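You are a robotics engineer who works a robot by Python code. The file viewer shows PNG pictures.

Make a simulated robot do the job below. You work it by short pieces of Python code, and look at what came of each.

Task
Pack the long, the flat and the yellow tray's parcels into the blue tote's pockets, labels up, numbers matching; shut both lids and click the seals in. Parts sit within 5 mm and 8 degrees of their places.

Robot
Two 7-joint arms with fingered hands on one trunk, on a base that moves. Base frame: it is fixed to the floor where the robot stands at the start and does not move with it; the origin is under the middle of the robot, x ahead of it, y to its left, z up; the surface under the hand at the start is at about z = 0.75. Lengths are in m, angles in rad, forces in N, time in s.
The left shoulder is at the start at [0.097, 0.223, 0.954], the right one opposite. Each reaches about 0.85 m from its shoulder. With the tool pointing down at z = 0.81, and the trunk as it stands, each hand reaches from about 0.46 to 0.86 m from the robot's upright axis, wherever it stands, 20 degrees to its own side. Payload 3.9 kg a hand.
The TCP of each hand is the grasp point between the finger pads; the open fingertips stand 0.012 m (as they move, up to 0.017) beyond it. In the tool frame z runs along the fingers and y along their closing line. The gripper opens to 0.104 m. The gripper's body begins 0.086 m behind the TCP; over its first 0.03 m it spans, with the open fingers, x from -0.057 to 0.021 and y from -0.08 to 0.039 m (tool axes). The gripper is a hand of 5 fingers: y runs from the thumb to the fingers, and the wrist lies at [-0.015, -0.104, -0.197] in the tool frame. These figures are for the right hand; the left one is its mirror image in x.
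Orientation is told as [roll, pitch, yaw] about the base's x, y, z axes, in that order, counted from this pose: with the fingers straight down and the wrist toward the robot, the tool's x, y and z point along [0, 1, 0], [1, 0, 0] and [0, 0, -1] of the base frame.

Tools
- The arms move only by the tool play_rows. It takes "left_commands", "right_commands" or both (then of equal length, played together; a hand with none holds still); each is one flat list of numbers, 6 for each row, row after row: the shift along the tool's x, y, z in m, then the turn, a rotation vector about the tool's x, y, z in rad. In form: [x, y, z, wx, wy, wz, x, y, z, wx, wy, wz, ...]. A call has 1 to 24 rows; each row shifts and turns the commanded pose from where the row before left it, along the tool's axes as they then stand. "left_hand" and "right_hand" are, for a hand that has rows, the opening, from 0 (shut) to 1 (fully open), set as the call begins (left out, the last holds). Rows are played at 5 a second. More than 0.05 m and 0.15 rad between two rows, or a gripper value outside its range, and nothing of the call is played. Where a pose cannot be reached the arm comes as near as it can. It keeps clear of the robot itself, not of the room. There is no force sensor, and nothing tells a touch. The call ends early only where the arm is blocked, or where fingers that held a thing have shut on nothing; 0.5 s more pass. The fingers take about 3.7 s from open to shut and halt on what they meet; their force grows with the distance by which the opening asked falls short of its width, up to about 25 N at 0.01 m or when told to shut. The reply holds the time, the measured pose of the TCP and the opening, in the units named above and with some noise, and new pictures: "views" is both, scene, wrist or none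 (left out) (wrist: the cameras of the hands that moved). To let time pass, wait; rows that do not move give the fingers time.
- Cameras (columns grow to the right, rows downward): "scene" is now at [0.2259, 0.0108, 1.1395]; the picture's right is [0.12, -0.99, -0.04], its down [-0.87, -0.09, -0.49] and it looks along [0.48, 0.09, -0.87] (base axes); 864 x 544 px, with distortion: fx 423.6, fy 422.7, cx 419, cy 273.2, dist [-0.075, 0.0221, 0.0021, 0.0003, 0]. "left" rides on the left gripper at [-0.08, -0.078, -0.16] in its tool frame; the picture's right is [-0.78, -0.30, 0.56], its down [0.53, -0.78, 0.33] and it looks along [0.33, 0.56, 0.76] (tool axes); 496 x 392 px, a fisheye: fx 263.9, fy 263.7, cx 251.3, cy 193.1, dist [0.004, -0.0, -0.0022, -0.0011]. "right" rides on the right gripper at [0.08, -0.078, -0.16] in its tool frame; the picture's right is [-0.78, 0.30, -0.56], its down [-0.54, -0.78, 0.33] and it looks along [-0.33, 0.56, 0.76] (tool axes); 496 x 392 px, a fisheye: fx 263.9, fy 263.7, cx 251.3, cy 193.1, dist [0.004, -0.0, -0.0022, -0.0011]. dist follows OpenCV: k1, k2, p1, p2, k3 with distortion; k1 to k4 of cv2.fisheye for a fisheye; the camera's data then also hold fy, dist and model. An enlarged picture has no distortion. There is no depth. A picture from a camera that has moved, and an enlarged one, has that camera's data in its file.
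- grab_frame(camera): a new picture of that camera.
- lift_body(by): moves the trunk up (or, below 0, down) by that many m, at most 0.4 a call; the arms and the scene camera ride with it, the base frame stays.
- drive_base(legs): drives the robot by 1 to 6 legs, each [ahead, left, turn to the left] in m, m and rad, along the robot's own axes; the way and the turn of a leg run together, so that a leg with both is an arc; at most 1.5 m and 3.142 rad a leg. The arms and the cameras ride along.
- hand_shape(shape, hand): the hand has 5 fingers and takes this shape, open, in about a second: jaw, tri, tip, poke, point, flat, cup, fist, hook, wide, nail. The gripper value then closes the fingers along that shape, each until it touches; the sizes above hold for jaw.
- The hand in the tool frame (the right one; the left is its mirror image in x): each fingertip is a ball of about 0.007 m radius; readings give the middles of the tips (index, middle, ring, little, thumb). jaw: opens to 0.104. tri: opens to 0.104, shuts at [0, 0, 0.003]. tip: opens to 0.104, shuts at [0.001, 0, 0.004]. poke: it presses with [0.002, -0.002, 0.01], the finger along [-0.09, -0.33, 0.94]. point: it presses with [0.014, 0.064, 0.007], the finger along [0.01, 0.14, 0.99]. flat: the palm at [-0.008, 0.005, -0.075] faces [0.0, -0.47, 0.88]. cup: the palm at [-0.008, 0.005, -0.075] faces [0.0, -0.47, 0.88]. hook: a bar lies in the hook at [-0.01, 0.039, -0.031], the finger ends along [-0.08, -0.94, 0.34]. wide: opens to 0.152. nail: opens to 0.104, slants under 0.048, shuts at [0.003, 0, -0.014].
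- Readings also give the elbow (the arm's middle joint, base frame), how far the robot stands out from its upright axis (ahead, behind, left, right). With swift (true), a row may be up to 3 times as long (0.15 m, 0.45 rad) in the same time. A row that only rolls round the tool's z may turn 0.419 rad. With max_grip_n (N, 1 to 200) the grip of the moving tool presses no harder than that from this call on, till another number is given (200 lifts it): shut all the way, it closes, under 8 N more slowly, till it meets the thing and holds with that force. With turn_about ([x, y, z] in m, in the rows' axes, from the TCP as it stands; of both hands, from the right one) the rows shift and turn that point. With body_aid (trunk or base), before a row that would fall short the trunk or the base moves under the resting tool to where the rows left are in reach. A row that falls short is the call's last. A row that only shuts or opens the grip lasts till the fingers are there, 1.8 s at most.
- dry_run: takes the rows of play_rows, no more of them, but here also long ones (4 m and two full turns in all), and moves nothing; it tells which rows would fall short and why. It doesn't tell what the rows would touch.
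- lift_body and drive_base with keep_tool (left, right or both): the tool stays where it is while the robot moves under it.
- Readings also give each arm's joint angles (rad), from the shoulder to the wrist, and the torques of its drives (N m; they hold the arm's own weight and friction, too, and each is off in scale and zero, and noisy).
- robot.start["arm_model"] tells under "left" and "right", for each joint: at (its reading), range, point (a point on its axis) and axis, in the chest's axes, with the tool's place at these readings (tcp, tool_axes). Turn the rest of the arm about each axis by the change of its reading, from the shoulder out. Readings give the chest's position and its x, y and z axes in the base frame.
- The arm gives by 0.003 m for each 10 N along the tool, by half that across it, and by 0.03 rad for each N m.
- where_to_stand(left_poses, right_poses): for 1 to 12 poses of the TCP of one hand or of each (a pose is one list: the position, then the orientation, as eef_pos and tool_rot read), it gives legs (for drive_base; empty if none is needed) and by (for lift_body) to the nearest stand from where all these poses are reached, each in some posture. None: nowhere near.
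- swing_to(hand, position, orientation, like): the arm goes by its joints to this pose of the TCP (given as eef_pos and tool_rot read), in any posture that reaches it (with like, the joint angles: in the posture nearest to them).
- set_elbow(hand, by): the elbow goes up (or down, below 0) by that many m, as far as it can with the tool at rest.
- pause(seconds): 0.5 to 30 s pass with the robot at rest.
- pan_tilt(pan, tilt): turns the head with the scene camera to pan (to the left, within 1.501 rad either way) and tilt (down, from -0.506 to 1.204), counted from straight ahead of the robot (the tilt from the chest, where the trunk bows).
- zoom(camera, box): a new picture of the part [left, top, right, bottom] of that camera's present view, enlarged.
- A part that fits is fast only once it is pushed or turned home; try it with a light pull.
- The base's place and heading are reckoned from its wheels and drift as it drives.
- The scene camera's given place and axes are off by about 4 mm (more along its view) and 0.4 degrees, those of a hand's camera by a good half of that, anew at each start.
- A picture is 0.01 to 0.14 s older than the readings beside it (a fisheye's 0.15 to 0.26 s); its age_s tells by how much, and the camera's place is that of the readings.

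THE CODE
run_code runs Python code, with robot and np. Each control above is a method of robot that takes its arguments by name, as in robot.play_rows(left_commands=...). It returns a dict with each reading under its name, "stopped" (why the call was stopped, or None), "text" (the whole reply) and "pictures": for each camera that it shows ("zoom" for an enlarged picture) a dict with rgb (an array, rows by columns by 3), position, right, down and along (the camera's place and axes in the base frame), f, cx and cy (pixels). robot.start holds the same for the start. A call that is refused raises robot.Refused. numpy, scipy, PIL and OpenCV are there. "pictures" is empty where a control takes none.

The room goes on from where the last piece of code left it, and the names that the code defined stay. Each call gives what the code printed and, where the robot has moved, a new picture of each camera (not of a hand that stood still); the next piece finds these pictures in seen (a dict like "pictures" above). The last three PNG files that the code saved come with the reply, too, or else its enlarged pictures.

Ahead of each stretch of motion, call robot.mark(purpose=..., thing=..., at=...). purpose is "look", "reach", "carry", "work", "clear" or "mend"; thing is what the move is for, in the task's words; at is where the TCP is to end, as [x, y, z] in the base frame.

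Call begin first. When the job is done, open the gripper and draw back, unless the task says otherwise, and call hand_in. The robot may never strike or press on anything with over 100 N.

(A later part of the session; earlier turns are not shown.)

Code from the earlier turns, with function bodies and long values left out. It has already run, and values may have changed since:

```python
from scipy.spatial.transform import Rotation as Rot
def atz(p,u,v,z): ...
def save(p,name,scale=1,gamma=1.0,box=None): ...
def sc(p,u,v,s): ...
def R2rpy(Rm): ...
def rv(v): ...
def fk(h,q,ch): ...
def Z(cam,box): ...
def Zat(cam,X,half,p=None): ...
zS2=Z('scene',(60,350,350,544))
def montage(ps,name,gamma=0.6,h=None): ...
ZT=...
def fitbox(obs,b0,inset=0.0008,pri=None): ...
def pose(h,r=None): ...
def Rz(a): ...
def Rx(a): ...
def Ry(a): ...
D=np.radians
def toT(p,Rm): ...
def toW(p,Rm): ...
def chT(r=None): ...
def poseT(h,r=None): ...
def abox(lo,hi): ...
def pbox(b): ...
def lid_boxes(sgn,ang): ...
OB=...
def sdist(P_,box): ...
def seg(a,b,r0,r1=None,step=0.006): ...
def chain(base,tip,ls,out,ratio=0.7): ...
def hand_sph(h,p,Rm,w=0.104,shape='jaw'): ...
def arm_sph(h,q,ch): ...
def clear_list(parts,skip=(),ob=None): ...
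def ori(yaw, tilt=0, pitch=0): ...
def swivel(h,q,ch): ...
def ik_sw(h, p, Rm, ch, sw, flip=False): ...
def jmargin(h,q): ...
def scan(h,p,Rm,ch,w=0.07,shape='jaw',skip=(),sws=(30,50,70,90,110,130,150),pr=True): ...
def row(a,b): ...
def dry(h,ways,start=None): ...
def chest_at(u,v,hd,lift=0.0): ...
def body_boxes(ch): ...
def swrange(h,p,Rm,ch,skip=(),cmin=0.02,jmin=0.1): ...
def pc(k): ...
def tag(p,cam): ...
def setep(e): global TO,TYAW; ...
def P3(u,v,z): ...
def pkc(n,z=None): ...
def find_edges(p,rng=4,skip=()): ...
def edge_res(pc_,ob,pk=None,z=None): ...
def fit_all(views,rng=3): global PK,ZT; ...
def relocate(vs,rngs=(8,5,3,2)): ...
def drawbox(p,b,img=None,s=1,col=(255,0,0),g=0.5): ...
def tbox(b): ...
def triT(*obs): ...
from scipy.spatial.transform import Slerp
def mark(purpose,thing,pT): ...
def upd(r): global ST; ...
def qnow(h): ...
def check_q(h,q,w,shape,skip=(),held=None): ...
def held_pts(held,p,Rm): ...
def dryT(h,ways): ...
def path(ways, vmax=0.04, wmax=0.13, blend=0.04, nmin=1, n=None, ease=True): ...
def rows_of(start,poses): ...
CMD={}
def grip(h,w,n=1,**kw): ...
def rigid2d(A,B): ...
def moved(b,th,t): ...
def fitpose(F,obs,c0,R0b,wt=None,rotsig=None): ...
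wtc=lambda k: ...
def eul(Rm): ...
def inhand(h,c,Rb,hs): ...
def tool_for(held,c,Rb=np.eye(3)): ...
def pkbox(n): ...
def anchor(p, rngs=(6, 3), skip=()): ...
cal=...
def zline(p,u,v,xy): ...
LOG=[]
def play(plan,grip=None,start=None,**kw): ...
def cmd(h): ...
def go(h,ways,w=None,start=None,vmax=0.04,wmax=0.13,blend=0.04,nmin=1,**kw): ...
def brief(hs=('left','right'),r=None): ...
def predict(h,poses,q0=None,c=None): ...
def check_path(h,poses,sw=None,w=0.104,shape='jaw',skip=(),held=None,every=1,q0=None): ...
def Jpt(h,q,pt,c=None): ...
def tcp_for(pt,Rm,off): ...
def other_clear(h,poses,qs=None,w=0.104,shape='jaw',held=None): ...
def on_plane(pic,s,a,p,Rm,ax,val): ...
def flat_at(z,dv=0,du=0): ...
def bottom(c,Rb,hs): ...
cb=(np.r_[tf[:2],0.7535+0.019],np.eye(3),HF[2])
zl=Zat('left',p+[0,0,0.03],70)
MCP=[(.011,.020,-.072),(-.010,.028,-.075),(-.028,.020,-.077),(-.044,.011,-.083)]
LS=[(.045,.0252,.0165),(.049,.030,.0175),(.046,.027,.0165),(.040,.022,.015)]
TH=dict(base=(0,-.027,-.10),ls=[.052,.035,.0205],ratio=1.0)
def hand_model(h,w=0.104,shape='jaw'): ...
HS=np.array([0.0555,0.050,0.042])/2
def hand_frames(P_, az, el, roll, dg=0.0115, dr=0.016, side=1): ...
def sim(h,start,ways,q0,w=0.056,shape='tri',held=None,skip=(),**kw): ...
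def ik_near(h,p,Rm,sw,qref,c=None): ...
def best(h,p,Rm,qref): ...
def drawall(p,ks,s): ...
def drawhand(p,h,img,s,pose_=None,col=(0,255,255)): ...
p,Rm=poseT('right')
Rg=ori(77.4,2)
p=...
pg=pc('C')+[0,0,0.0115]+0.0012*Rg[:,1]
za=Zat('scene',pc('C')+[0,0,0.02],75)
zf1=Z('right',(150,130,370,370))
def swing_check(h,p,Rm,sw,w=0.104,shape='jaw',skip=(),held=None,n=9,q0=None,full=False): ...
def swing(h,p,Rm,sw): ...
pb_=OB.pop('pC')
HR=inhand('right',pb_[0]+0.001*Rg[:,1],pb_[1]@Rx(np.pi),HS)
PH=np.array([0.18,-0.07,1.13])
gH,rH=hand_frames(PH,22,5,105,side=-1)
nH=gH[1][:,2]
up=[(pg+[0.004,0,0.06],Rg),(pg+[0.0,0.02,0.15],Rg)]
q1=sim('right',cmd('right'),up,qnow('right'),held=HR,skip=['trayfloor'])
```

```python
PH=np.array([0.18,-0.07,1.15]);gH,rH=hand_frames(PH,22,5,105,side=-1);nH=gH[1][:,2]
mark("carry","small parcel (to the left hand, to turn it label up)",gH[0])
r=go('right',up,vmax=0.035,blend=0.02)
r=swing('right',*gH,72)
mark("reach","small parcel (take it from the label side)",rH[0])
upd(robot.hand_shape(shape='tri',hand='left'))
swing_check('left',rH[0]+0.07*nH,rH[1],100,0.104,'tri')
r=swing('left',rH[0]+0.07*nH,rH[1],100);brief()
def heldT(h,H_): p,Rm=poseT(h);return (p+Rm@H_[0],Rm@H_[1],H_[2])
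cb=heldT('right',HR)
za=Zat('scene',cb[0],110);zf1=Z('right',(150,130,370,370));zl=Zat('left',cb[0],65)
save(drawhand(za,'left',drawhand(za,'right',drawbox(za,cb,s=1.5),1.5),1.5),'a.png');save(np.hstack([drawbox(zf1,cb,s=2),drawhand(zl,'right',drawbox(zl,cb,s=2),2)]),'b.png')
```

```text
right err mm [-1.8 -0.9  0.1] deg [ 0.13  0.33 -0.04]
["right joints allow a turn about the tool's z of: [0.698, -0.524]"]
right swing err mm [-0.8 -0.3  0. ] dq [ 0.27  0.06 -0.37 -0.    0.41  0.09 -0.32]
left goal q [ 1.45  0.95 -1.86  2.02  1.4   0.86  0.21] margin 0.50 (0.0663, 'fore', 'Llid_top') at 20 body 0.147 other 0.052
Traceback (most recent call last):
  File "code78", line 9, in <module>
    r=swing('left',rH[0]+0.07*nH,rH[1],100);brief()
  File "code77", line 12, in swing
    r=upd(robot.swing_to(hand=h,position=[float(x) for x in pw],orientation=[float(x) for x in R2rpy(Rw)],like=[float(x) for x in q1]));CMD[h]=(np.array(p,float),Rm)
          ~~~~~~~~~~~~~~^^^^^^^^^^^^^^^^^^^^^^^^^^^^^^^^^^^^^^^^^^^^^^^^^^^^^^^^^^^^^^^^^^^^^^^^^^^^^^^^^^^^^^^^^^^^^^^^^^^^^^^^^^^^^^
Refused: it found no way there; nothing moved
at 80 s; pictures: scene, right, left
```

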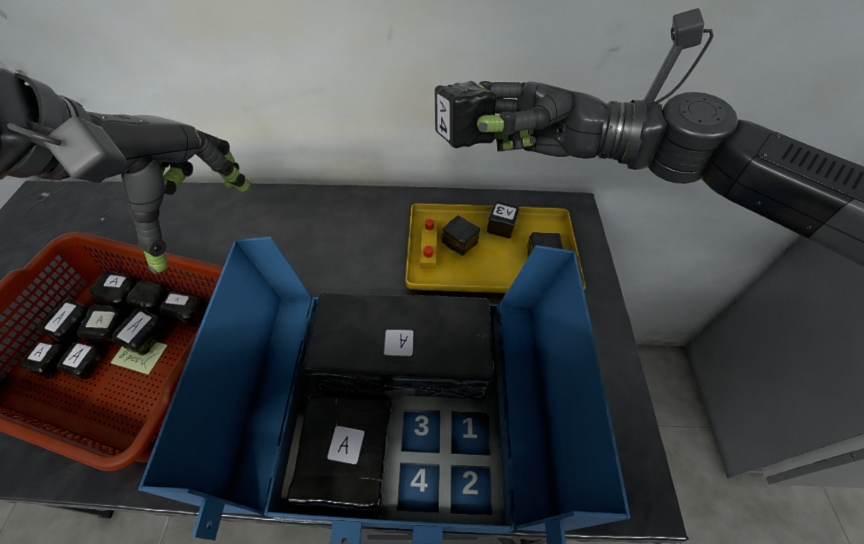

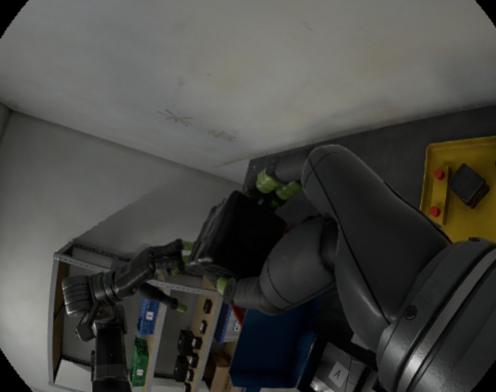

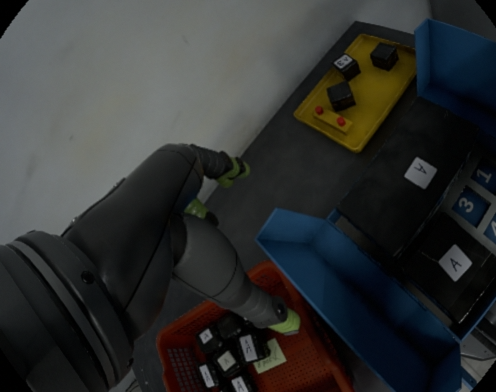

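```python
brief()
def heldT(h,H_): p,Rm=poseT(h);return (p+Rm@H_[0],Rm@H_[1],H_[2])
cb=heldT('right',HR)
za=Zat('scene',cb[0],75);zf1=Z('right',(150,130,370,370))
save(drawhand(za,'right',drawbox(za,cb,s=1.5),1.5),'a.png');save(drawbox(zf1,cb,s=2),'b.png')
CMD['left']=(np.array([0.07,0.19,1.10]),ori(-20))
ways=[(rH[0]+0.07*nH,rH[1]),rH]
pl=path([cmd('left')]+ways);print(dryT('left',pl)[:400])
for q in predict('left',pl):print(np.round(q,2),round(swivel('left',q,chT())))
```

```text
left T [0.0677 0.1921 1.0994] rpy [  0.3  -0.2 -20.2] w 0.0985 tri sw 84 q [ 1.819  1.288 -1.447  2.347  1.438 -1.269  0.716] 
   tips [[-0.0082, 0.0588, 0.0026], [0.0097, 0.0593, 0.0031], [0.0258, -0.0063, -0.0492], [0.037, -0.0087, -0.0555], [-0.0004, -0.0601, 0.0004]] tq [7.69, -0.8, 7.25, -2.5, -0.27, 0.71, -0.02]
right T [ 0.1833 -0.0808  1.1488] rpy [95.1 15.1 23.6] w 0.0517 tri sw 85 q [ 1.321  0.949 -1.4    1.766  2.831 -0.492  0.387] 
   tips [[0.0088, 0.0335, 0.0036], [-0.0084, 0.0337, 0.0028], [-0.0251, -0.0044, -0.0659], [-0.0369, -0.0056, -0.0712], [0.0003, -0.0338, 0.0022]] tq [13.94, 1.58, 8.55, 1.16, 0.56, 0.2, 0.0]
t 80.0 chestT [-0.3128 -0.0501  1.2054]
every row is in reach
left fingertips at the last pose, as now bent (base frame): [[0.611, 0.03, 1.211], [0.628, 0.035, 1.207], [0.614, 0.092, 1.143], [0.623, 0.099, 1.139], [0.587, 0.037, 1.095]]
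[ 1.81  1.29 -1.45  2.34  1.43 -1.22  0.72] 84
[ 1.78  1.32 -1.44  2.36  1.41 -1.09  0.72] 84
[ 1.74  1.35 -1.44  2.38  1.37 -0.94  0.72] 84
[ 1.69  1.38 -1.45  2.39  1.32 -0.79  0.73] 85
[ 1.64  1.39 -1.46  2.39  1.25 -0.63  0.75] 86
[ 1.59  1.4  -1.48  2.39  1.14 -0.47  0.81] 88
[ 1.51  1.38 -1.47  2.38  0.95 -0.32  0.94] 89
[ 1.33  1.35 -1.36  2.35  0.63 -0.2   1.19] 88
[ 1.02  1.28 -1.09  2.32  0.29 -0.13  1.43] 84
[ 0.75  1.17 -0.84  2.28  0.11 -0.06  1.5 ] 77
[ 0.6   1.03 -0.71  2.22  0.03  0.02  1.48] 69
[ 0.52  0.89 -0.63  2.15 -0.01  0.11  1.43] 61
[ 0.48  0.75 -0.6   2.07 -0.05  0.22  1.37] 54
[ 0.51  0.6  -0.63  1.98 -0.08  0.26  1.32] 47
[ 0.56  0.52 -0.68  1.92 -0.11  0.24  1.3 ] 44
[ 0.57  0.49 -0.69  1.9  -0.12  0.23  1.29] 43
at 80 s; pictures: scene, a.png, b.png
```

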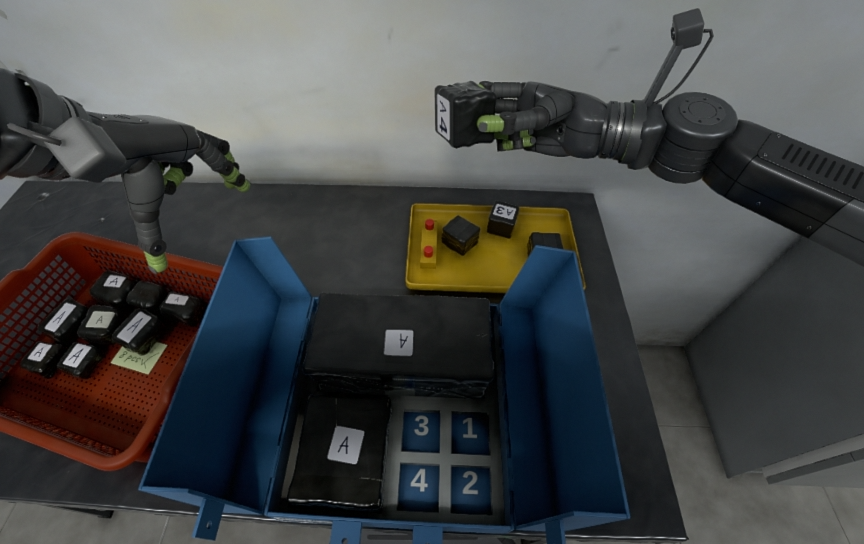

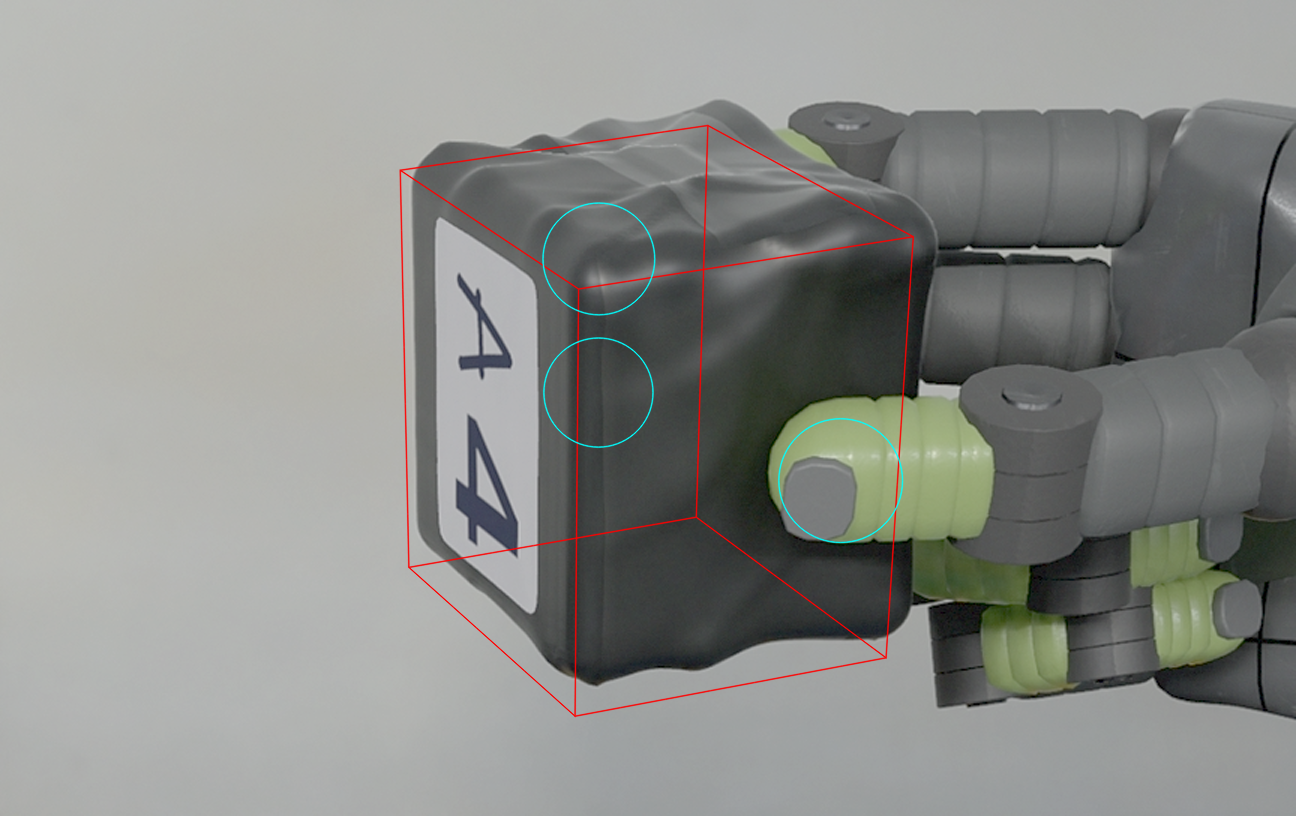

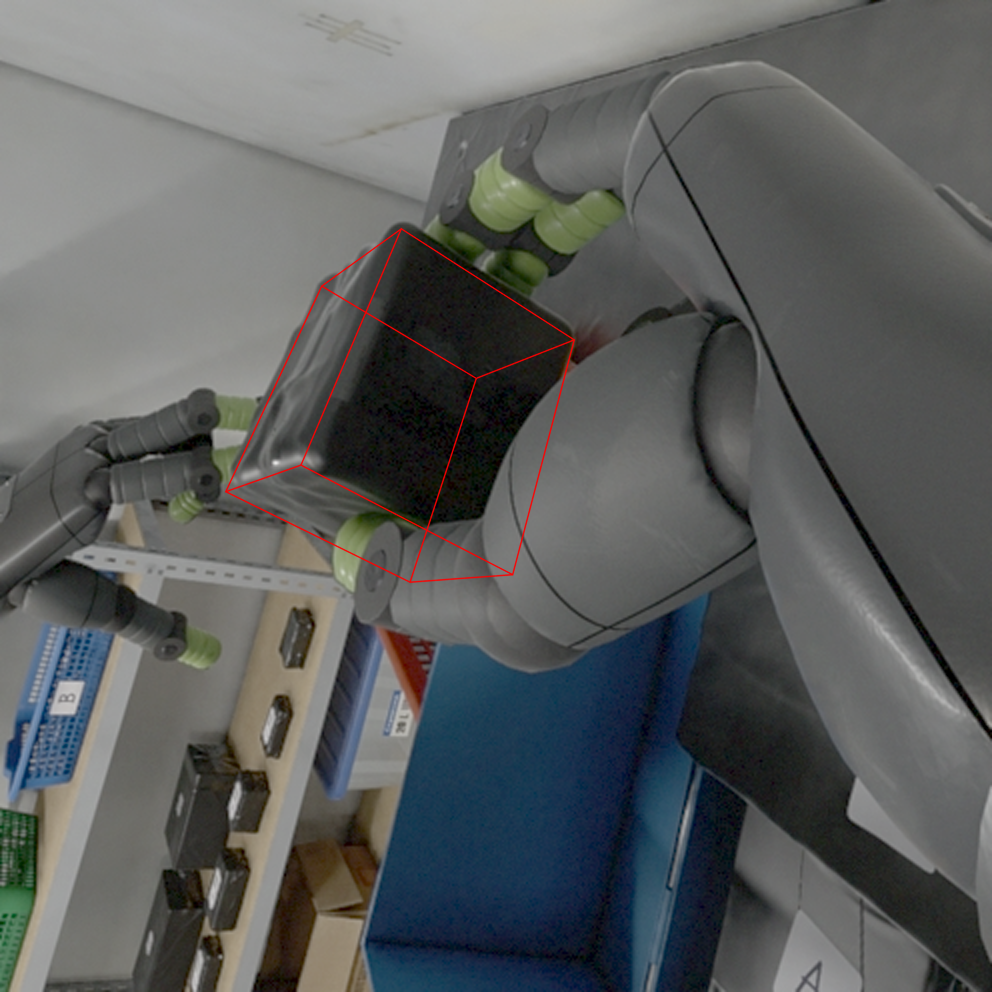

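```python
def jtrace(h,q0,q1,start,goal,n=8):
    c=chT();out=[];a=fk(h,q0,c);b=fk(h,q1,c)
    for t in np.linspace(0,1,n+1)[1:-1]:
        p,Rm=fk(h,q0+t*(q1-q0),c)[:2];out.append((p+(1-t)*(start[0]-a[0])+t*(goal[0]-b[0]),Rm))
    return out+[goal]
pre=(rH[0]+0.06*nH,rH[1])
for sw in(100,115,130):
    q1=ik_near('left',*pre,sw,qnow('left'))
    pl=path([cmd('left')]+jtrace('left',qnow('left'),q1,cmd('left'),pre),blend=0);qs=predict('left',pl)
    print(sw,[round(swivel('left',q,chT())) for q in qs],np.round(qs[-1],2),min(check_q('left',q,0.07,'tri')[0] for q in qs))
for (h,q0,c0,poses,q1,c1) in LOG:
    qp=predict(h,poses,q0,c0)[-1]
    if len(poses)>5:print(h,len(poses),'pred %.0f real %.0f from %.0f'%(swivel(h,qp,c0),swivel(h,q1,c1),swivel(h,q0,c0)))
```

```text
100 [84, 85, 86, 86, 87, 87, 87, 87, 88, 91, 90, 90, 89, 88, 88] [ 1.18  0.93 -1.52  2.    1.28  0.69  0.24] (0.0662, 'fore', 'Llid_top')
115 [84, 85, 86, 86, 87, 87, 87, 87, 87, 76, 65, 52, 40, 31, 28] [ 0.34  0.39 -0.31  2.    2.18 -0.45 -1.05] (-0.029, 'fore', 'Llid_top')
130 [84, 85, 86, 86, 87, 87, 86, 86, 86, 76, 64, 51, 39, 30, 27] [ 0.33  0.38 -0.3   2.    2.16 -0.46 -1.03] (-0.0311, 'fore', 'Llid_top')
right 15 pred 99 real 100 from 62
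right 6 pred 104 real 104 from 101
right 6 pred 100 real 100 from 104
right 6 pred 102 real 103 from 102
right 8 pred 96 real 97 from 104
right 10 pred 70 real 70 from 97
right 8 pred 100 real 99 from 116
right 7 pred 107 real 107 from 98
right 14 pred 104 real 101 from 107
right 6 pred 100 real 101 from 99
at 80 s; pictures: none, as the robot has not moved
```

```python
pre=(rH[0]+0.13*nH,rH[1])
swing_check('left',*pre,100,0.104,'tri')
try:
    r=swing('left',*pre,100);brief('left')
    cb=heldT('right',HR);zl=Zat('left',cb[0],50)
    save(drawhand(zl,'right',drawbox(zl,cb,s=2),2),'a.png')
except robot.Refused as e:print(e)
```

```text
left goal q [ 1.42  1.14 -1.82  2.08  1.23  0.85  0.38] margin 0.44 (0.0663, 'fore', 'Llid_top') at 20 body 0.147 other 0.088
it found no way there; nothing moved
at 80 s; pictures: scene
```

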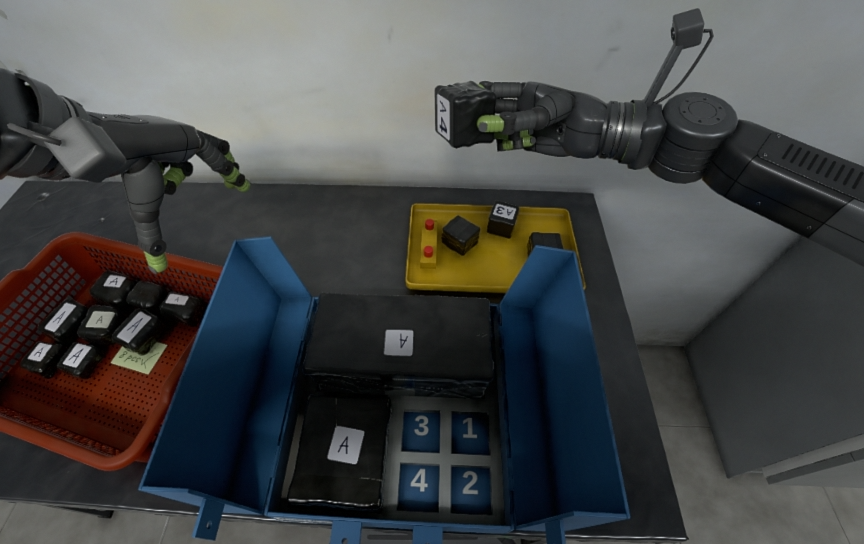

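```python
def smin(h,q,c):
    pp,RR,ps,axs=fk(h,q,c);return np.linalg.svd(np.vstack([np.cross(axs,pp-ps).T,0.3*axs.T]),compute_uv=False)[-1]
def mid(a,b,t=0.5): return (a[0]+t*(b[0]-a[0]),Slerp([0,1],Rot.from_matrix([a[1],b[1]]))(t).as_matrix())
def via_search(h,start,goal,q0,tail=(),head=(),N=150,amp=0.35,dp=(0,0,0),want=100,seed=0,top=6):
    rs=np.random.RandomState(seed);c=chT();out=[];a=head[-1] if head else start
    for i in range(N):
        w=rs.randn(3)*amp*rs.rand() if i else np.zeros(3);m=mid(a,goal);via=(m[0]+np.array(dp),rv(w)@m[1])
        pl=path([start]+list(head)+[via,goal]+list(tail),blend=0.06);qs=predict(h,pl,q0,c)
        sw=swivel(h,qs[-1],c);sm=min(smin(h,q,c) for q in qs);dq=np.abs(np.diff([q0]+qs,axis=0)).max();jm=min(jmargin(h,q) for q in qs)
        out.append((max(0,want-sw)/20+max(0,dq-0.25)*4+np.linalg.norm(w)+max(0,0.08-jm)*10,np.round(w,2),'n%d sw %.0f smin %.3f dq %.2f j %.2f'%(len(pl),sw,sm,dq,jm),np.round(qs[-1],2),via))
    out.sort(key=lambda o:o[0])
    for o in out[:top]:print('%.2f'%o[0],*o[1:4])
    return out
pre=(rH[0]+0.05*nH,rH[1])
o=via_search('left',cmd('left'),pre,qnow('left'),N=200,top=10)
```

```text
0.85 [-0.11 -0.31 -0.18] n15 sw 91 smin 0.011 dq 0.19 j 0.12 [ 1.25  0.9  -1.61  1.99  1.34  0.73  0.2 ]
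0.97 [ 0.    0.08 -0.13] n14 sw 84 smin 0.005 dq 0.24 j 0.18 [ 1.09  0.9  -1.42  1.99  1.25  0.63  0.24]
1.00 [ 0.08  0.06 -0.15] n14 sw 84 smin 0.003 dq 0.20 j 0.18 [ 1.09  0.9  -1.41  1.99  1.25  0.63  0.24]
1.03 [-0.05  0.13 -0.11] n14 sw 84 smin 0.007 dq 0.26 j 0.18 [ 1.1   0.9  -1.42  1.99  1.25  0.63  0.24]
1.37 [-0.3   0.06 -0.08] n15 sw 81 smin 0.002 dq 0.28 j 0.16 [ 1.04  0.89 -1.34  1.99  1.21  0.59  0.27]
1.53 [ 0.2  -0.18 -0.18] n15 sw 76 smin 0.011 dq 0.24 j 0.14 [ 0.93  0.87 -1.21  1.99  1.11  0.52  0.33]
2.03 [ 0.57  0.37 -0.18] n16 sw 74 smin 0.015 dq 0.17 j 0.21 [ 0.88  0.86 -1.15  1.99  1.06  0.48  0.36]
2.14 [-0.18 -0.04 -0.11] n14 sw 71 smin 0.008 dq 0.38 j 0.15 [ 0.84  0.84 -1.09  1.99  1.01  0.46  0.4 ]
2.23 [ 0.06 -0.55 -0.23] n16 sw 69 smin 0.013 dq 0.27 j 0.08 [ 0.8   0.83 -1.04  1.99  0.95  0.43  0.44]
2.40 [-0.25 -0.12  0.28] n15 sw 85 smin 0.037 dq 0.36 j 0.00 [ 1.12  0.94 -1.45  2.1  -1.54 -0.63  3.  ]
at 80 s; pictures: none, as the robot has not moved
```

```python
def rot_label(tilt_side=0): return Rx(D(-tilt_side))
HLn=(np.array([0,0,0.016]),np.diag([1.,-1,-1]),HS)   # nominal: length along tool x, label toward the palm
for n in '412':
  for tilt,pit in[(0,0),(-10,0),(-20,0),(-10,6),(-15,12)]:
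    p=pkc(n,0.799);print(n,tilt,pit,clear_list(hand_sph('left',p,ori(-90,tilt,pit),0.054,'tri'))[:2],'body %.3f'%clear_list(hand_sph('left',p,ori(-90,tilt,pit),0.054,'tri'),ob=body_boxes(chT()))[0][0])
    for sw in(90,105,120):
        q=ik_sw('left',p,ori(-90,tilt,pit),chT(),sw);print('    ',sw,np.round(q,2),'smin %.3f'%smin('left',q,chT()),clear_list(arm_sph('left',q,chT()))[0])
```

```text
4 0 0 [(0.0068, 'thumb', 'pflat'), (0.0202, 'index', 'insert')] body 0.015
     90 [ 1.17  0.59 -2.02  2.28  0.61 -0.71  0.37] smin 0.088 (0.0278, 'fore', 'Llid_top')
     105 [ 1.39  0.47 -2.27  2.28  0.42 -0.59  0.73] smin 0.096 (0.0573, 'fore', 'Llid_top')
     120 [ 1.57  0.3  -2.46  2.28  0.12 -0.52  1.18] smin 0.115 (0.0764, 'fore', 'Llid_near')
4 -10 0 [(0.0068, 'thumb', 'pflat'), (0.0187, 'middle', 'insert')] body 0.030
     90 [ 1.16  0.61 -1.95  2.18  1.01 -0.65  0.12] smin 0.072 (0.0244, 'fore', 'Llid_top')
     105 [ 1.39  0.5  -2.21  2.18  0.88 -0.45  0.39] smin 0.065 (0.0537, 'fore', 'Llid_top')
     120 [ 1.57  0.34 -2.42  2.18  0.51 -0.29  0.9 ] smin 0.091 (0.0802, 'fore', 'Llid_top')
4 -20 0 [(0.0068, 'thumb', 'pflat'), (0.0173, 'middle', 'insert')] body 0.060
     90 [ 1.14  0.6  -1.9   2.07  1.4  -0.65 -0.15] smin 0.068 (0.0176, 'fore', 'Llid_top')
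     105 [ 1.37  0.5  -2.17  2.07  1.47 -0.42 -0.09] smin 0.044 (0.0461, 'fore', 'Llid_top')
     120 [ 1.55  0.36 -2.39  2.07  1.54 -0.19 -0.04] smin 0.020 (0.0723, 'fore', 'Llid_top')
4 -10 6 [(0.0047, 'thumb', 'pflat'), (0.0174, 'thumb', 'insert')] body 0.036
     90 [ 1.11  0.68 -1.93  2.17  1.06 -0.54 -0.02] smin 0.061 (0.0101, 'fore', 'Llid_top')
     105 [ 1.35  0.57 -2.21  2.17  0.87 -0.34  0.3 ] smin 0.060 (0.0341, 'fore', 'Llid_top')
     120 [ 1.53  0.42 -2.44  2.17  0.21 -0.2   1.09] smin 0.112 (0.0576, 'fore', 'Llid_top')
4 -15 12 [(0.0021, 'thumb', 'pflat'), (0.0138, 'thumb', 'insert')] body 0.054
     90 [ 1.05  0.72 -1.87  2.09  1.45 -0.46 -0.43] smin 0.048 (-0.0092, 'fore', 'Llid_top')
     105 [ 1.3   0.63 -2.18  2.09  1.5  -0.23 -0.36] smin 0.024 (0.0123, 'fore', 'Llid_top')
     120 [ 1.49  0.48 -2.42  2.09 -1.13 -0.    2.39] smin 0.038 (0.033, 'fore', 'Llid_top')
1 0 0 [(-0.0097, 'middle', 'wR'), (-0.0096, 'middle', 'Rlid_back')] body 0.074
     90 [ 1.23  0.36 -1.92  1.97  0.93 -0.65  0.21] smin 0.076 (0.053, 'fore', 'Llid_top')
     105 [ 1.43  0.26 -2.14  1.97  0.84 -0.48  0.47] smin 0.070 (0.0881, 'fore', 'plong')
     120 [ 1.6   0.13 -2.33  1.97  0.56 -0.33  0.92] smin 0.086 (0.0881, 'fore', 'plong')
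1 -10 0 [(-0.0097, 'middle', 'wR'), (-0.0091, 'little', 'plong')] body 0.101
     90 [ 1.23  0.35 -1.88  1.86  1.32 -0.63 -0.07] smin 0.067 (0.0506, 'fore', 'Llid_top')
     105 [ 1.42  0.27 -2.11  1.86  1.39 -0.42  0.03] smin 0.045 (0.0778, 'fore', 'plong')
     120 [ 1.58  0.15 -2.31  1.86  1.43 -0.21  0.14] smin 0.023 (0.0778, 'fore', 'plong')
1 -20 0 [(-0.0177, 'little', 'plong'), (-0.0097, 'middle', 'wR')] body 0.132
     90 [ 1.21  0.34 -1.85  1.73  1.69 -0.68 -0.32] smin 0.076 (0.0456, 'fore', 'Llid_top')
     105 [ 1.39  0.26 -2.09  1.73  1.93 -0.48 -0.41] smin 0.066 (0.0666, 'fore', 'plong')
     120 [ 1.55  0.15 -2.3   1.73  2.36 -0.3  -0.7 ] smin 0.082 (0.0666, 'fore', 'plong')
1 -10 6 [(-0.0105, 'middle', 'wR'), (-0.0091, 'little', 'plong')] body 0.104
     90 [ 1.2   0.41 -1.88  1.86  1.38 -0.52 -0.18] smin 0.056 (0.0366, 'fore', 'Llid_top')
     105 [ 1.39  0.33 -2.12  1.86  1.45 -0.31 -0.1 ] smin 0.033 (0.0658, 'fore', 'plong')
     120 [ 1.56  0.2  -2.33  1.86  1.48 -0.09  0.02] smin 0.011 (0.0658, 'fore', 'plong')
1 -15 12 [(-0.0138, 'little', 'plong'), (-0.0072, 'middle', 'wR')] body 0.122
     90 [ 1.15  0.45 -1.86  1.79  1.75 -0.47 -0.56] smin 0.057 (0.0196, 'fore', 'Llid_top')
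     105 [ 1.35  0.37 -2.11  1.79  2.09 -0.27 -0.76] smin 0.058 (0.047, 'fore', 'plong')
     120 [ 1.51  0.25 -2.33  1.79  3.12 -0.15 -1.65] smin 0.125 (0.047, 'fore', 'plong')
2 0 0 [(-0.0097, 'middle', 'Rlid_back'), (-0.0096, 'middle', 'wR')] body 0.014
     90 [ 1.23  0.3  -2.06  2.16  0.57 -0.74  0.61] smin 0.096 (0.0532, 'fore', 'Llid_top')
     105 [ 1.43  0.18 -2.24  2.16  0.42 -0.62  0.95] smin 0.100 (0.1017, 'fore', 'Llid_top')
     120 [ 1.59  0.03 -2.4   2.16  0.19 -0.55  1.36] smin 0.113 (0.1239, 'fore', 'plong')
2 -10 0 [(-0.0096, 'middle', 'wR'), (-0.0083, 'middle', 'Rlid_back')] body 0.027
     90 [ 1.22  0.33 -2.    2.07  0.93 -0.63  0.37] smin 0.075 (0.0488, 'fore', 'Llid_top')
     105 [ 1.42  0.22 -2.2   2.07  0.79 -0.45  0.67] smin 0.073 (0.0945, 'fore', 'Llid_top')
     120 [ 1.58  0.08 -2.37  2.07  0.43 -0.31  1.18] smin 0.098 (0.0997, 'fore', 'plong')
2 -20 0 [(-0.0096, 'middle', 'wR'), (-0.0087, 'middle', 'Rlid_back')] body 0.056
     90 [ 1.21  0.35 -1.96  1.96  1.34 -0.59  0.07] smin 0.062 (0.0422, 'fore', 'Llid_top')
     105 [ 1.4   0.25 -2.17  1.96  1.38 -0.37  0.17] smin 0.040 (0.0751, 'fore', 'plong')
     120 [ 1.56  0.11 -2.36  1.96  1.33 -0.15  0.36] smin 0.024 (0.0751, 'fore', 'plong')
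2 -10 6 [(-0.0104, 'middle', 'wR'), (-0.0075, 'middle', 'Rlid_back')] body 0.033
     90 [ 1.19  0.4  -2.01  2.07  0.88 -0.51  0.33] smin 0.069 (0.0341, 'fore', 'Llid_top')
     105 [ 1.39  0.29 -2.22  2.07  0.63 -0.35  0.74] smin 0.081 (0.0751, 'fore', 'Llid_top')
     120 [ 1.55  0.14 -2.4   2.07  0.03 -0.27  1.48] smin 0.126 (0.0895, 'fore', 'plong')
2 -15 12 [(-0.0072, 'middle', 'wR'), (-0.0052, 'middle', 'Rlid_back')] body 0.052
     90 [ 1.15  0.46 -1.98  2.01  1.2  -0.37 -0.02] smin 0.045 (0.0161, 'fore', 'Llid_top')
     105 [ 1.35  0.35 -2.22  2.01  0.93 -0.17  0.4 ] smin 0.054 (0.0527, 'fore', 'Llid_top')
     120 [ 1.51  0.21 -2.41  2.01 -0.69 -0.13  2.15] smin 0.077 (0.0647, 'fore', 'plong')
at 80 s; pictures: none, as the robot has not moved
```

```python
ZF=0.754
def small_at(n,z0,theta=0,dv=0,du=0):
    # pose of a small parcel whose left bottom edge is at height z0, tilted right side up by theta
    Rt=Rx(D(-theta));c=pkc(n)
    return np.array([c[0]+du,c[1]+HS[1]+dv,z0])-Rt@np.array([0,HS[1],-HS[2]]),Rt
def recv(cb,dt,df,tilt=0,dx=0):
    gam=np.degrees(np.arctan2(dt-df-(-0.0015),0.063));Rm=cb[1]@ori(-90,tilt,gam)
    return cb[0]+cb[1]@np.array([dx,0,HS[2]-(dt+df)/2])-Rm[:,2]*0.003,Rm
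ob2=dict(OB);ob2['p4']=(pkc('4',ZF+0.021)+[0,0.002,0],np.eye(3),HS)
print(atz(*sc(cal(zS2),776,300,1),0.812),atz(*sc(cal(zS2),775,300,1),ZT))
for dt,df in[(0.008,0.008),(0.007,0.006),(0.012,0.007),(0.007,0.012)]:
  for th in(0,10,15,20):
    row_=[]
    for z0 in(0.763,0.766,0.769):
        cb=small_at('2',z0,th,0.0005);p,Rm=recv(cb,dt,df,-8)
        a=[]
        for w in(0.047,0.053):
            hs_=hand_sph('left',p,Rm,w,'tri');a+=[clear_list({'m':hs_['middle']},ob=ob2)[0][0],clear_list({'t':hs_['thumb']},ob=ob2)[0][0]]
        row_.append(np.round(np.array(a)*1000,1).tolist())
    print(dt,df,th,row_)
```

```text
[-0.1019 -0.1525  0.812 ] [-0.0916 -0.1483  0.7687]
0.008 0.008 0 [[-9.2, 6.9, -10.2, 4.7], [-7.9, 8.5, -10.2, 6.1], [-7.9, 10.1, -7.8, 7.7]]
0.008 0.008 10 [[2.0, -0.1, 1.1, -2.4], [3.9, 1.9, 3.4, -0.5], [6.1, 3.9, 5.8, 1.6]]
0.008 0.008 15 [[9.1, -3.7, 8.5, -5.6], [11.0, -1.3, 10.7, -3.8], [13.2, 0.8, 12.7, -1.5]]
0.008 0.008 20 [[16.2, -7.0, 15.8, -7.9], [18.2, -4.5, 17.7, -7.0], [20.3, -2.2, 19.4, -4.6]]
0.007 0.006 0 [[-7.8, 7.3, -10.1, 5.1], [-7.8, 9.0, -8.5, 6.6], [-6.3, 10.7, -6.5, 8.1]]
0.007 0.006 10 [[3.7, 0.2, 3.1, -1.8], [5.8, 2.4, 5.5, -0.0], [8.1, 4.4, 7.7, 1.9]]
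0.007 0.006 15 [[10.9, -3.2, 10.5, -5.2], [13.0, -0.9, 12.7, -3.3], [15.3, 1.3, 14.5, -1.2]]
0.007 0.006 20 [[18.2, -6.2, 17.9, -8.2], [20.2, -4.2, 19.5, -6.2], [22.2, -1.6, 21.1, -4.3]]
0.012 0.007 0 [[-7.1, 3.8, -9.3, 1.8], [-7.1, 5.6, -8.6, 3.6], [-6.1, 7.5, -6.0, 5.3]]
0.012 0.007 10 [[4.0, -3.0, 3.4, -5.2], [6.0, -1.0, 5.7, -3.0], [8.2, 1.3, 7.7, -0.9]]
0.012 0.007 15 [[11.2, -6.5, 10.8, -8.1], [13.2, -4.1, 12.7, -6.3], [15.4, -1.9, 14.5, -3.9]]
0.012 0.007 20 [[18.4, -9.4, 17.9, -10.3], [20.3, -6.8, 19.4, -9.2], [22.0, -4.9, 20.9, -6.5]]
0.007 0.012 0 [[-10.3, 8.0, -10.2, 5.7], [-10.3, 9.5, -10.2, 7.1], [-8.5, 10.9, -10.2, 8.4]]
0.007 0.012 10 [[-0.9, 1.0, -2.8, -1.2], [-0.1, 2.9, -1.4, 0.5], [1.5, 4.8, 0.8, 2.2]]
0.007 0.012 15 [[5.0, -2.5, 3.8, -4.7], [6.5, -0.4, 5.7, -2.7], [8.4, 1.7, 8.0, -0.9]]
0.007 0.012 20 [[11.7, -5.6, 10.9, -7.9], [13.4, -3.8, 12.9, -5.6], [15.4, -1.3, 15.1, -4.0]]
at 80 s; pictures: none, as the robot has not moved
```

```python
pl=path([cmd('left'),o[0][4],pre],blend=0.06)
for i,(p,Rm) in enumerate(pl):
    if i>7:print(i,[clear_list(arm_sph('left',ik_sw('left',p,Rm,chT(),sw),chT()))[0][0] for sw in(30,50,70,90)])
r=play({'left':pl[:11]},{'left':0.074});brief('left')
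check_path('left',path([cmd('left'),pre,rH]),None,0.074,'tri')
cb=heldT('right',HR);zl=Zat('left',cb[0],60)
save(drawhand(zl,'right',drawbox(zl,cb,s=2),2),'a.png')
```

```text
8 [0.016, 0.0788, 0.157, 0.1604]
9 [0.0101, 0.0682, 0.137, 0.1387]
10 [0.0026, 0.0563, 0.1147, 0.1164]
11 [-0.0064, 0.045, 0.0925, 0.0957]
12 [-0.015, 0.0367, 0.0717, 0.0797]
13 [-0.0218, 0.026, 0.0567, 0.0707]
14 [-0.0281, 0.0195, 0.0514, 0.0678]
left err mm [ 0.7 -0.9 -0.4] deg [-0.09 -0.02 -0.19]
["left joints allow a turn about the tool's z of: [4.538, -0.873]"]
left T [0.1245 0.0637 1.1347] rpy [-22.6 -62.3 -36.9] w 0.0741 tri sw 101 q [ 1.705  1.232 -1.993  2.211  1.381  0.464  0.211] 
   tips [[-0.0087, 0.044, 0.0043], [0.0084, 0.0441, 0.0044], [0.0249, -0.0066, -0.0552], [0.0364, -0.0084, -0.062], [-0.0001, -0.0446, 0.0024]] tq [8.45, -0.39, 8.17, 0.44, 0.21, 1.47, -0.05]
t 83.8 chestT [-0.3129 -0.0508  1.205 ]
0 [0.128 0.056 1.138] sw 102 j0.33 (0.1185, 'neck', 'Llid_top') (0.1083, 'fore', 'Llid_top')  body 0.158
1 [0.136 0.035 1.143] sw 102 j0.38 (0.1019, 'neck', 'Llid_top') (0.0915, 'fore', 'Llid_top')  body 0.164
2 [0.146 0.012 1.15 ] sw 102 j0.45 (0.088, 'neck', 'Llid_top') (0.0776, 'fore', 'Llid_top')  body 0.173
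3 [ 0.159 -0.019  1.153] sw 101 j0.53 (0.0878, 'neck', 'Llid_top') (0.0761, 'fore', 'Llid_top')  body 0.187
4 [ 0.17  -0.045  1.152] sw 100 j0.59 (0.0888, 'neck', 'Llid_far') (0.0786, 'fore', 'Llid_far')  body 0.197
5 [ 0.174 -0.055  1.151] sw 100 j0.61 (0.0893, 'neck', 'Llid_far') (0.0791, 'fore', 'Llid_far')  body 0.201
at 84 s; pictures: scene, left, a.png
```

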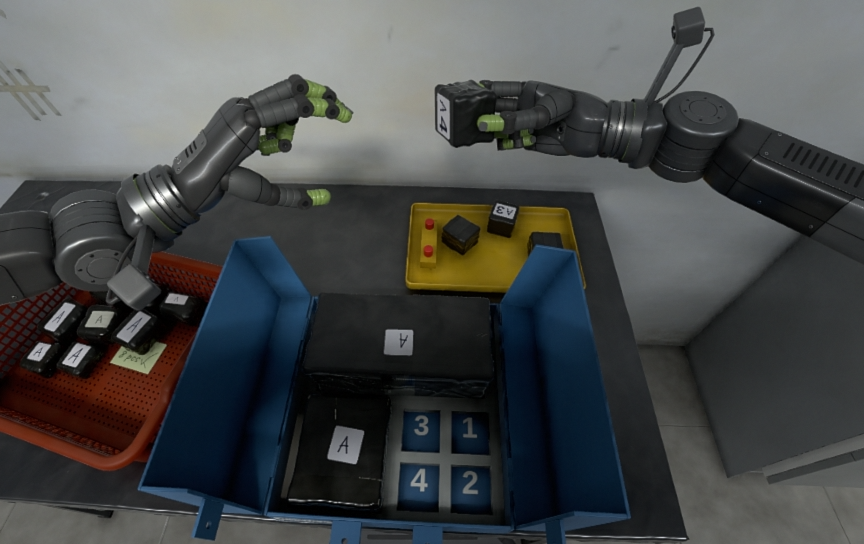

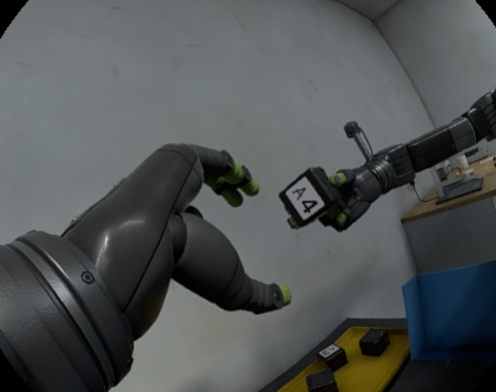

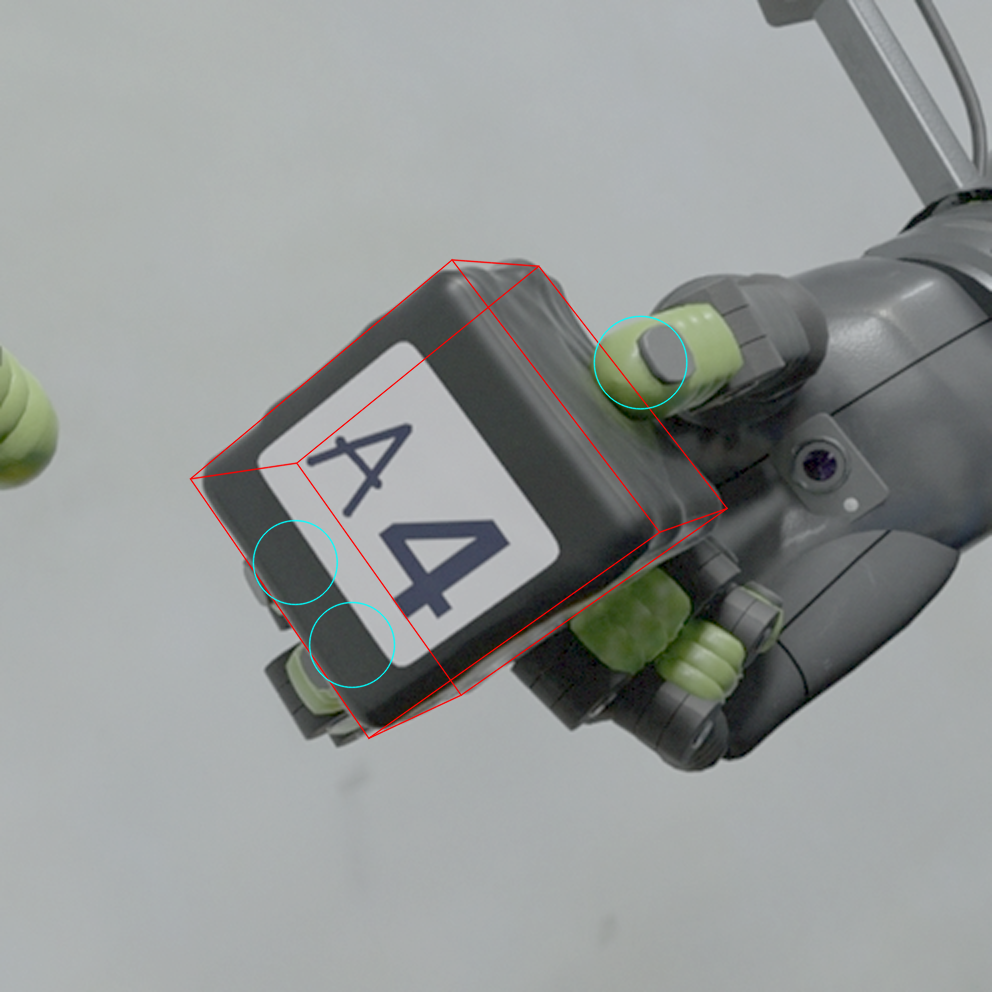

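```python
import inspect
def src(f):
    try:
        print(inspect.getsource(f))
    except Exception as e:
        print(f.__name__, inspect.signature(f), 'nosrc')
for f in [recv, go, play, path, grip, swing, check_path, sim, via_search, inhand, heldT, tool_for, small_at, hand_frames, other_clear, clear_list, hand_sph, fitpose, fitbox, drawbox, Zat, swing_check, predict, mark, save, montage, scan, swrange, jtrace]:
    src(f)
brief(['left','right'])
```

```text
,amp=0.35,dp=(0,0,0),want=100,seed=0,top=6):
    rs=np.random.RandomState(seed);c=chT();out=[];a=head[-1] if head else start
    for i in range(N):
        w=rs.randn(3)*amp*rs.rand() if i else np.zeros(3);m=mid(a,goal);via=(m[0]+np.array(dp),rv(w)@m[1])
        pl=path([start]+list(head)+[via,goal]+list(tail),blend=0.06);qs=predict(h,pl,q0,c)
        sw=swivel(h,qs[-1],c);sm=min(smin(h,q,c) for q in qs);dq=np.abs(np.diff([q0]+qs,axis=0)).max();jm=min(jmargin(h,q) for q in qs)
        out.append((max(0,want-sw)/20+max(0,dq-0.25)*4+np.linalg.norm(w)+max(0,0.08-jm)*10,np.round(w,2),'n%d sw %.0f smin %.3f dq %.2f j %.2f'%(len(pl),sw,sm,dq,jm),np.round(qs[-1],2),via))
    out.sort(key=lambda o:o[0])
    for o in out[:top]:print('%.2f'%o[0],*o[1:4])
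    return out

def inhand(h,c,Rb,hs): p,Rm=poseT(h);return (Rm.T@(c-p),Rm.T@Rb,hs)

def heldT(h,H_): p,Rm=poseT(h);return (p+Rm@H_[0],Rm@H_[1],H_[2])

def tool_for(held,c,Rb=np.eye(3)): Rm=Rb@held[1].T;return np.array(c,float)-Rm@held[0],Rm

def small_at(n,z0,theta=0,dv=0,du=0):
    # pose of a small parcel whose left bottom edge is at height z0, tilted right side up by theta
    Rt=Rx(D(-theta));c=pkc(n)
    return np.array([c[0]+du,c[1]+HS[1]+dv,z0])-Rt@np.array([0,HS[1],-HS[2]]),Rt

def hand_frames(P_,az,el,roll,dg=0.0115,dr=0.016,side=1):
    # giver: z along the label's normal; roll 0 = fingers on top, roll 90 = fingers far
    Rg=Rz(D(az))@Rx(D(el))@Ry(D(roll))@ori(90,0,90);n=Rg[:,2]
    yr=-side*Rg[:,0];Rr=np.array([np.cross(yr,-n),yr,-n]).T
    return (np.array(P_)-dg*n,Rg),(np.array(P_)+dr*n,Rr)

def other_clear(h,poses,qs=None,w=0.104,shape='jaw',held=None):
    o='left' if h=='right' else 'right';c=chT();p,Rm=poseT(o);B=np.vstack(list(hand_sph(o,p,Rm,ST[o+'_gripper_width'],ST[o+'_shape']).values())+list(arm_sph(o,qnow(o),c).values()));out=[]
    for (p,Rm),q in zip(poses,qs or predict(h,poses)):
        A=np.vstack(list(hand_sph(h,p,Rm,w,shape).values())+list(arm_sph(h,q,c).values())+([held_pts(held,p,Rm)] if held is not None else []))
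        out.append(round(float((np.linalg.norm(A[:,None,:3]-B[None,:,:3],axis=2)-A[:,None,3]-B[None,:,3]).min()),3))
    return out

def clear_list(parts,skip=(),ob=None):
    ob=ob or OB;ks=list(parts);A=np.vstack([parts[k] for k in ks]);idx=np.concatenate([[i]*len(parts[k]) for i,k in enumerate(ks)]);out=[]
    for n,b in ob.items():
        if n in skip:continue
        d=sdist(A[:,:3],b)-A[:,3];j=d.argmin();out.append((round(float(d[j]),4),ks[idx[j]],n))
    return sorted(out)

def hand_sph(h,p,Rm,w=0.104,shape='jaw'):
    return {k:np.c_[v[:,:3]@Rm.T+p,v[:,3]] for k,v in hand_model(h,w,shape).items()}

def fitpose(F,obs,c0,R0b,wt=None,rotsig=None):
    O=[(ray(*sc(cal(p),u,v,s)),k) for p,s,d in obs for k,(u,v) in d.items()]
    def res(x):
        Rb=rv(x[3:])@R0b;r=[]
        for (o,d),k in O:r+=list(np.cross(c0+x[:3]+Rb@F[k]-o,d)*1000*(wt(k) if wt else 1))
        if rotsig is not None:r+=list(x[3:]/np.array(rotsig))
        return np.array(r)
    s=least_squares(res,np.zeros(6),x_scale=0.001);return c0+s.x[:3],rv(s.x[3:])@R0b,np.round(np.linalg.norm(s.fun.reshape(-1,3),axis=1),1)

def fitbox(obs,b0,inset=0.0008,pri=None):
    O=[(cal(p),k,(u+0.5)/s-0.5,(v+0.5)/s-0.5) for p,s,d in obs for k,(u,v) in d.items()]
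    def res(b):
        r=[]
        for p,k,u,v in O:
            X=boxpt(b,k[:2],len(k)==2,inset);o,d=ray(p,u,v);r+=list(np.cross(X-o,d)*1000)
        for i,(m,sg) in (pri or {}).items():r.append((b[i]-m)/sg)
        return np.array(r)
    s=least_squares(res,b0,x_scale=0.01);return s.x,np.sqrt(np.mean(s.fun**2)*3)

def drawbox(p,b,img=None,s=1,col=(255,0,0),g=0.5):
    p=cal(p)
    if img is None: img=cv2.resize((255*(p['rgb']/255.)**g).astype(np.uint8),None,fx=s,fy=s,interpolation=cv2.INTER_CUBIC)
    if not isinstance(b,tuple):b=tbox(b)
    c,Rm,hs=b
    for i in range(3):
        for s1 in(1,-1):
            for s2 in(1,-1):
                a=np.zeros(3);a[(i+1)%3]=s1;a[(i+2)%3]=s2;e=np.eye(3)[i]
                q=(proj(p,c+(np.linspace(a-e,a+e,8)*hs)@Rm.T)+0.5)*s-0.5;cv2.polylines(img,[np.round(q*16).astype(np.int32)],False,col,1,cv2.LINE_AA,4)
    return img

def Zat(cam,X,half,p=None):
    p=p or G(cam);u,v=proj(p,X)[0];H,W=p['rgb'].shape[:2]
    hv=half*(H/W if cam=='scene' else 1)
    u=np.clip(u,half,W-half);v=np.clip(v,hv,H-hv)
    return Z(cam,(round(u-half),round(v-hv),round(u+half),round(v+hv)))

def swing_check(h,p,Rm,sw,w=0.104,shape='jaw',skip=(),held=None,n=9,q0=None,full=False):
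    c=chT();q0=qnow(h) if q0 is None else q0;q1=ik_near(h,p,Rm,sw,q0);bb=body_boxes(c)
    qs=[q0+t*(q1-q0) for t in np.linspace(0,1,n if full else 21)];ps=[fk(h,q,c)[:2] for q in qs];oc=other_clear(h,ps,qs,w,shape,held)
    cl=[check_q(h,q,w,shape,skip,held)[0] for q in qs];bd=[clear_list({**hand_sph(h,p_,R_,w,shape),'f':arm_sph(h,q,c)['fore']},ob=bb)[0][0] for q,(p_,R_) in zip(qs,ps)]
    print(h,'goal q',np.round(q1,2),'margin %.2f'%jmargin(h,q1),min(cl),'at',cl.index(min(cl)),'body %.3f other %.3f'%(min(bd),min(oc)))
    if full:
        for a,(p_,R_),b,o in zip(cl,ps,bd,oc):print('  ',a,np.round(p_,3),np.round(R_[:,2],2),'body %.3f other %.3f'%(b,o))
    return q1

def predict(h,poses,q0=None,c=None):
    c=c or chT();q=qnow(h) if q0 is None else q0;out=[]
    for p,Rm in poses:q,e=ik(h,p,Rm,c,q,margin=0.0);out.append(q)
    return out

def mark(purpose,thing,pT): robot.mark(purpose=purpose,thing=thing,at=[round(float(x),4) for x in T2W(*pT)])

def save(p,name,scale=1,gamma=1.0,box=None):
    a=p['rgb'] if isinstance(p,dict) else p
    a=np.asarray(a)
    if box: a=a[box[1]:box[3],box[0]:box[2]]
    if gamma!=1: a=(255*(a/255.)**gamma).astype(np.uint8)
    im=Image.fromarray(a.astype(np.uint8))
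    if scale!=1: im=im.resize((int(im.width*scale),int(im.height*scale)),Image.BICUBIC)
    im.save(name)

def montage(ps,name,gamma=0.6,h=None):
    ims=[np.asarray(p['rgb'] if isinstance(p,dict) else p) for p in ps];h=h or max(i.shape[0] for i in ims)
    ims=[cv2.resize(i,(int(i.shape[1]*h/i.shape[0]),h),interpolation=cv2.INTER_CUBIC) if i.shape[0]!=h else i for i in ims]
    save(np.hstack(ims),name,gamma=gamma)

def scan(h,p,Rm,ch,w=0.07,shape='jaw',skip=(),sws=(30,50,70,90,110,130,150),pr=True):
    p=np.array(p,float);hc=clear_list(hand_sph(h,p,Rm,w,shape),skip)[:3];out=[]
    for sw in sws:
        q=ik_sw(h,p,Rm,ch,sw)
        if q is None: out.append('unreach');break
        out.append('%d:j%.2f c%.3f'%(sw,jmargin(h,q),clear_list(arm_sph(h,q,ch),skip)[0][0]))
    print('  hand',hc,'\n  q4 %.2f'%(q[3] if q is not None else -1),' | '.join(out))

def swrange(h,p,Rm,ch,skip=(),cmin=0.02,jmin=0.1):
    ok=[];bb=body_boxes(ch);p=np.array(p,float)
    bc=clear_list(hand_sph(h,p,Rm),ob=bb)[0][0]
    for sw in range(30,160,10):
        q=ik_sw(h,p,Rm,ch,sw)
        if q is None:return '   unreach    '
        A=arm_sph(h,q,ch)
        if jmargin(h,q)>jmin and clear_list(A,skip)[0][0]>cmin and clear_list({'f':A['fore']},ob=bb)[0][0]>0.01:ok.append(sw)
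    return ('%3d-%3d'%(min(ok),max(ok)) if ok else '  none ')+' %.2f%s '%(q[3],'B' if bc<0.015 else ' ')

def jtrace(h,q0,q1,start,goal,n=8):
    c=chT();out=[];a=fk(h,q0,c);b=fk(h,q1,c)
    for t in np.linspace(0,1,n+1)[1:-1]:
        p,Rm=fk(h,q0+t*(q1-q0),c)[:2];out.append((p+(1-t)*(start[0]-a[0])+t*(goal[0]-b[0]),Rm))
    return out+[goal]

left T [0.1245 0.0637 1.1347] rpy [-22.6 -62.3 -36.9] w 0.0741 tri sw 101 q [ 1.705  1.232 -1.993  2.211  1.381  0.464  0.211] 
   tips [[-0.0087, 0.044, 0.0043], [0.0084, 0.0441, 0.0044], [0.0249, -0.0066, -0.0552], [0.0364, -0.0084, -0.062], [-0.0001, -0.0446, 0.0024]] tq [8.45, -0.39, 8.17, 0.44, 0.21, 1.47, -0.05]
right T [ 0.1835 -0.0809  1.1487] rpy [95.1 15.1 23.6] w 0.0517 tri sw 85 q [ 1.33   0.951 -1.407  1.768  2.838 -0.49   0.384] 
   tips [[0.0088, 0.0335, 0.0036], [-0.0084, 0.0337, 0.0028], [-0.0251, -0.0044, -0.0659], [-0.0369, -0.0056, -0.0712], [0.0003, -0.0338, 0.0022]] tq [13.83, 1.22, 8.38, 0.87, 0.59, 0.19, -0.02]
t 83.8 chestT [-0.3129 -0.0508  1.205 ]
at 84 s; pictures: none, as the robot has not moved
```

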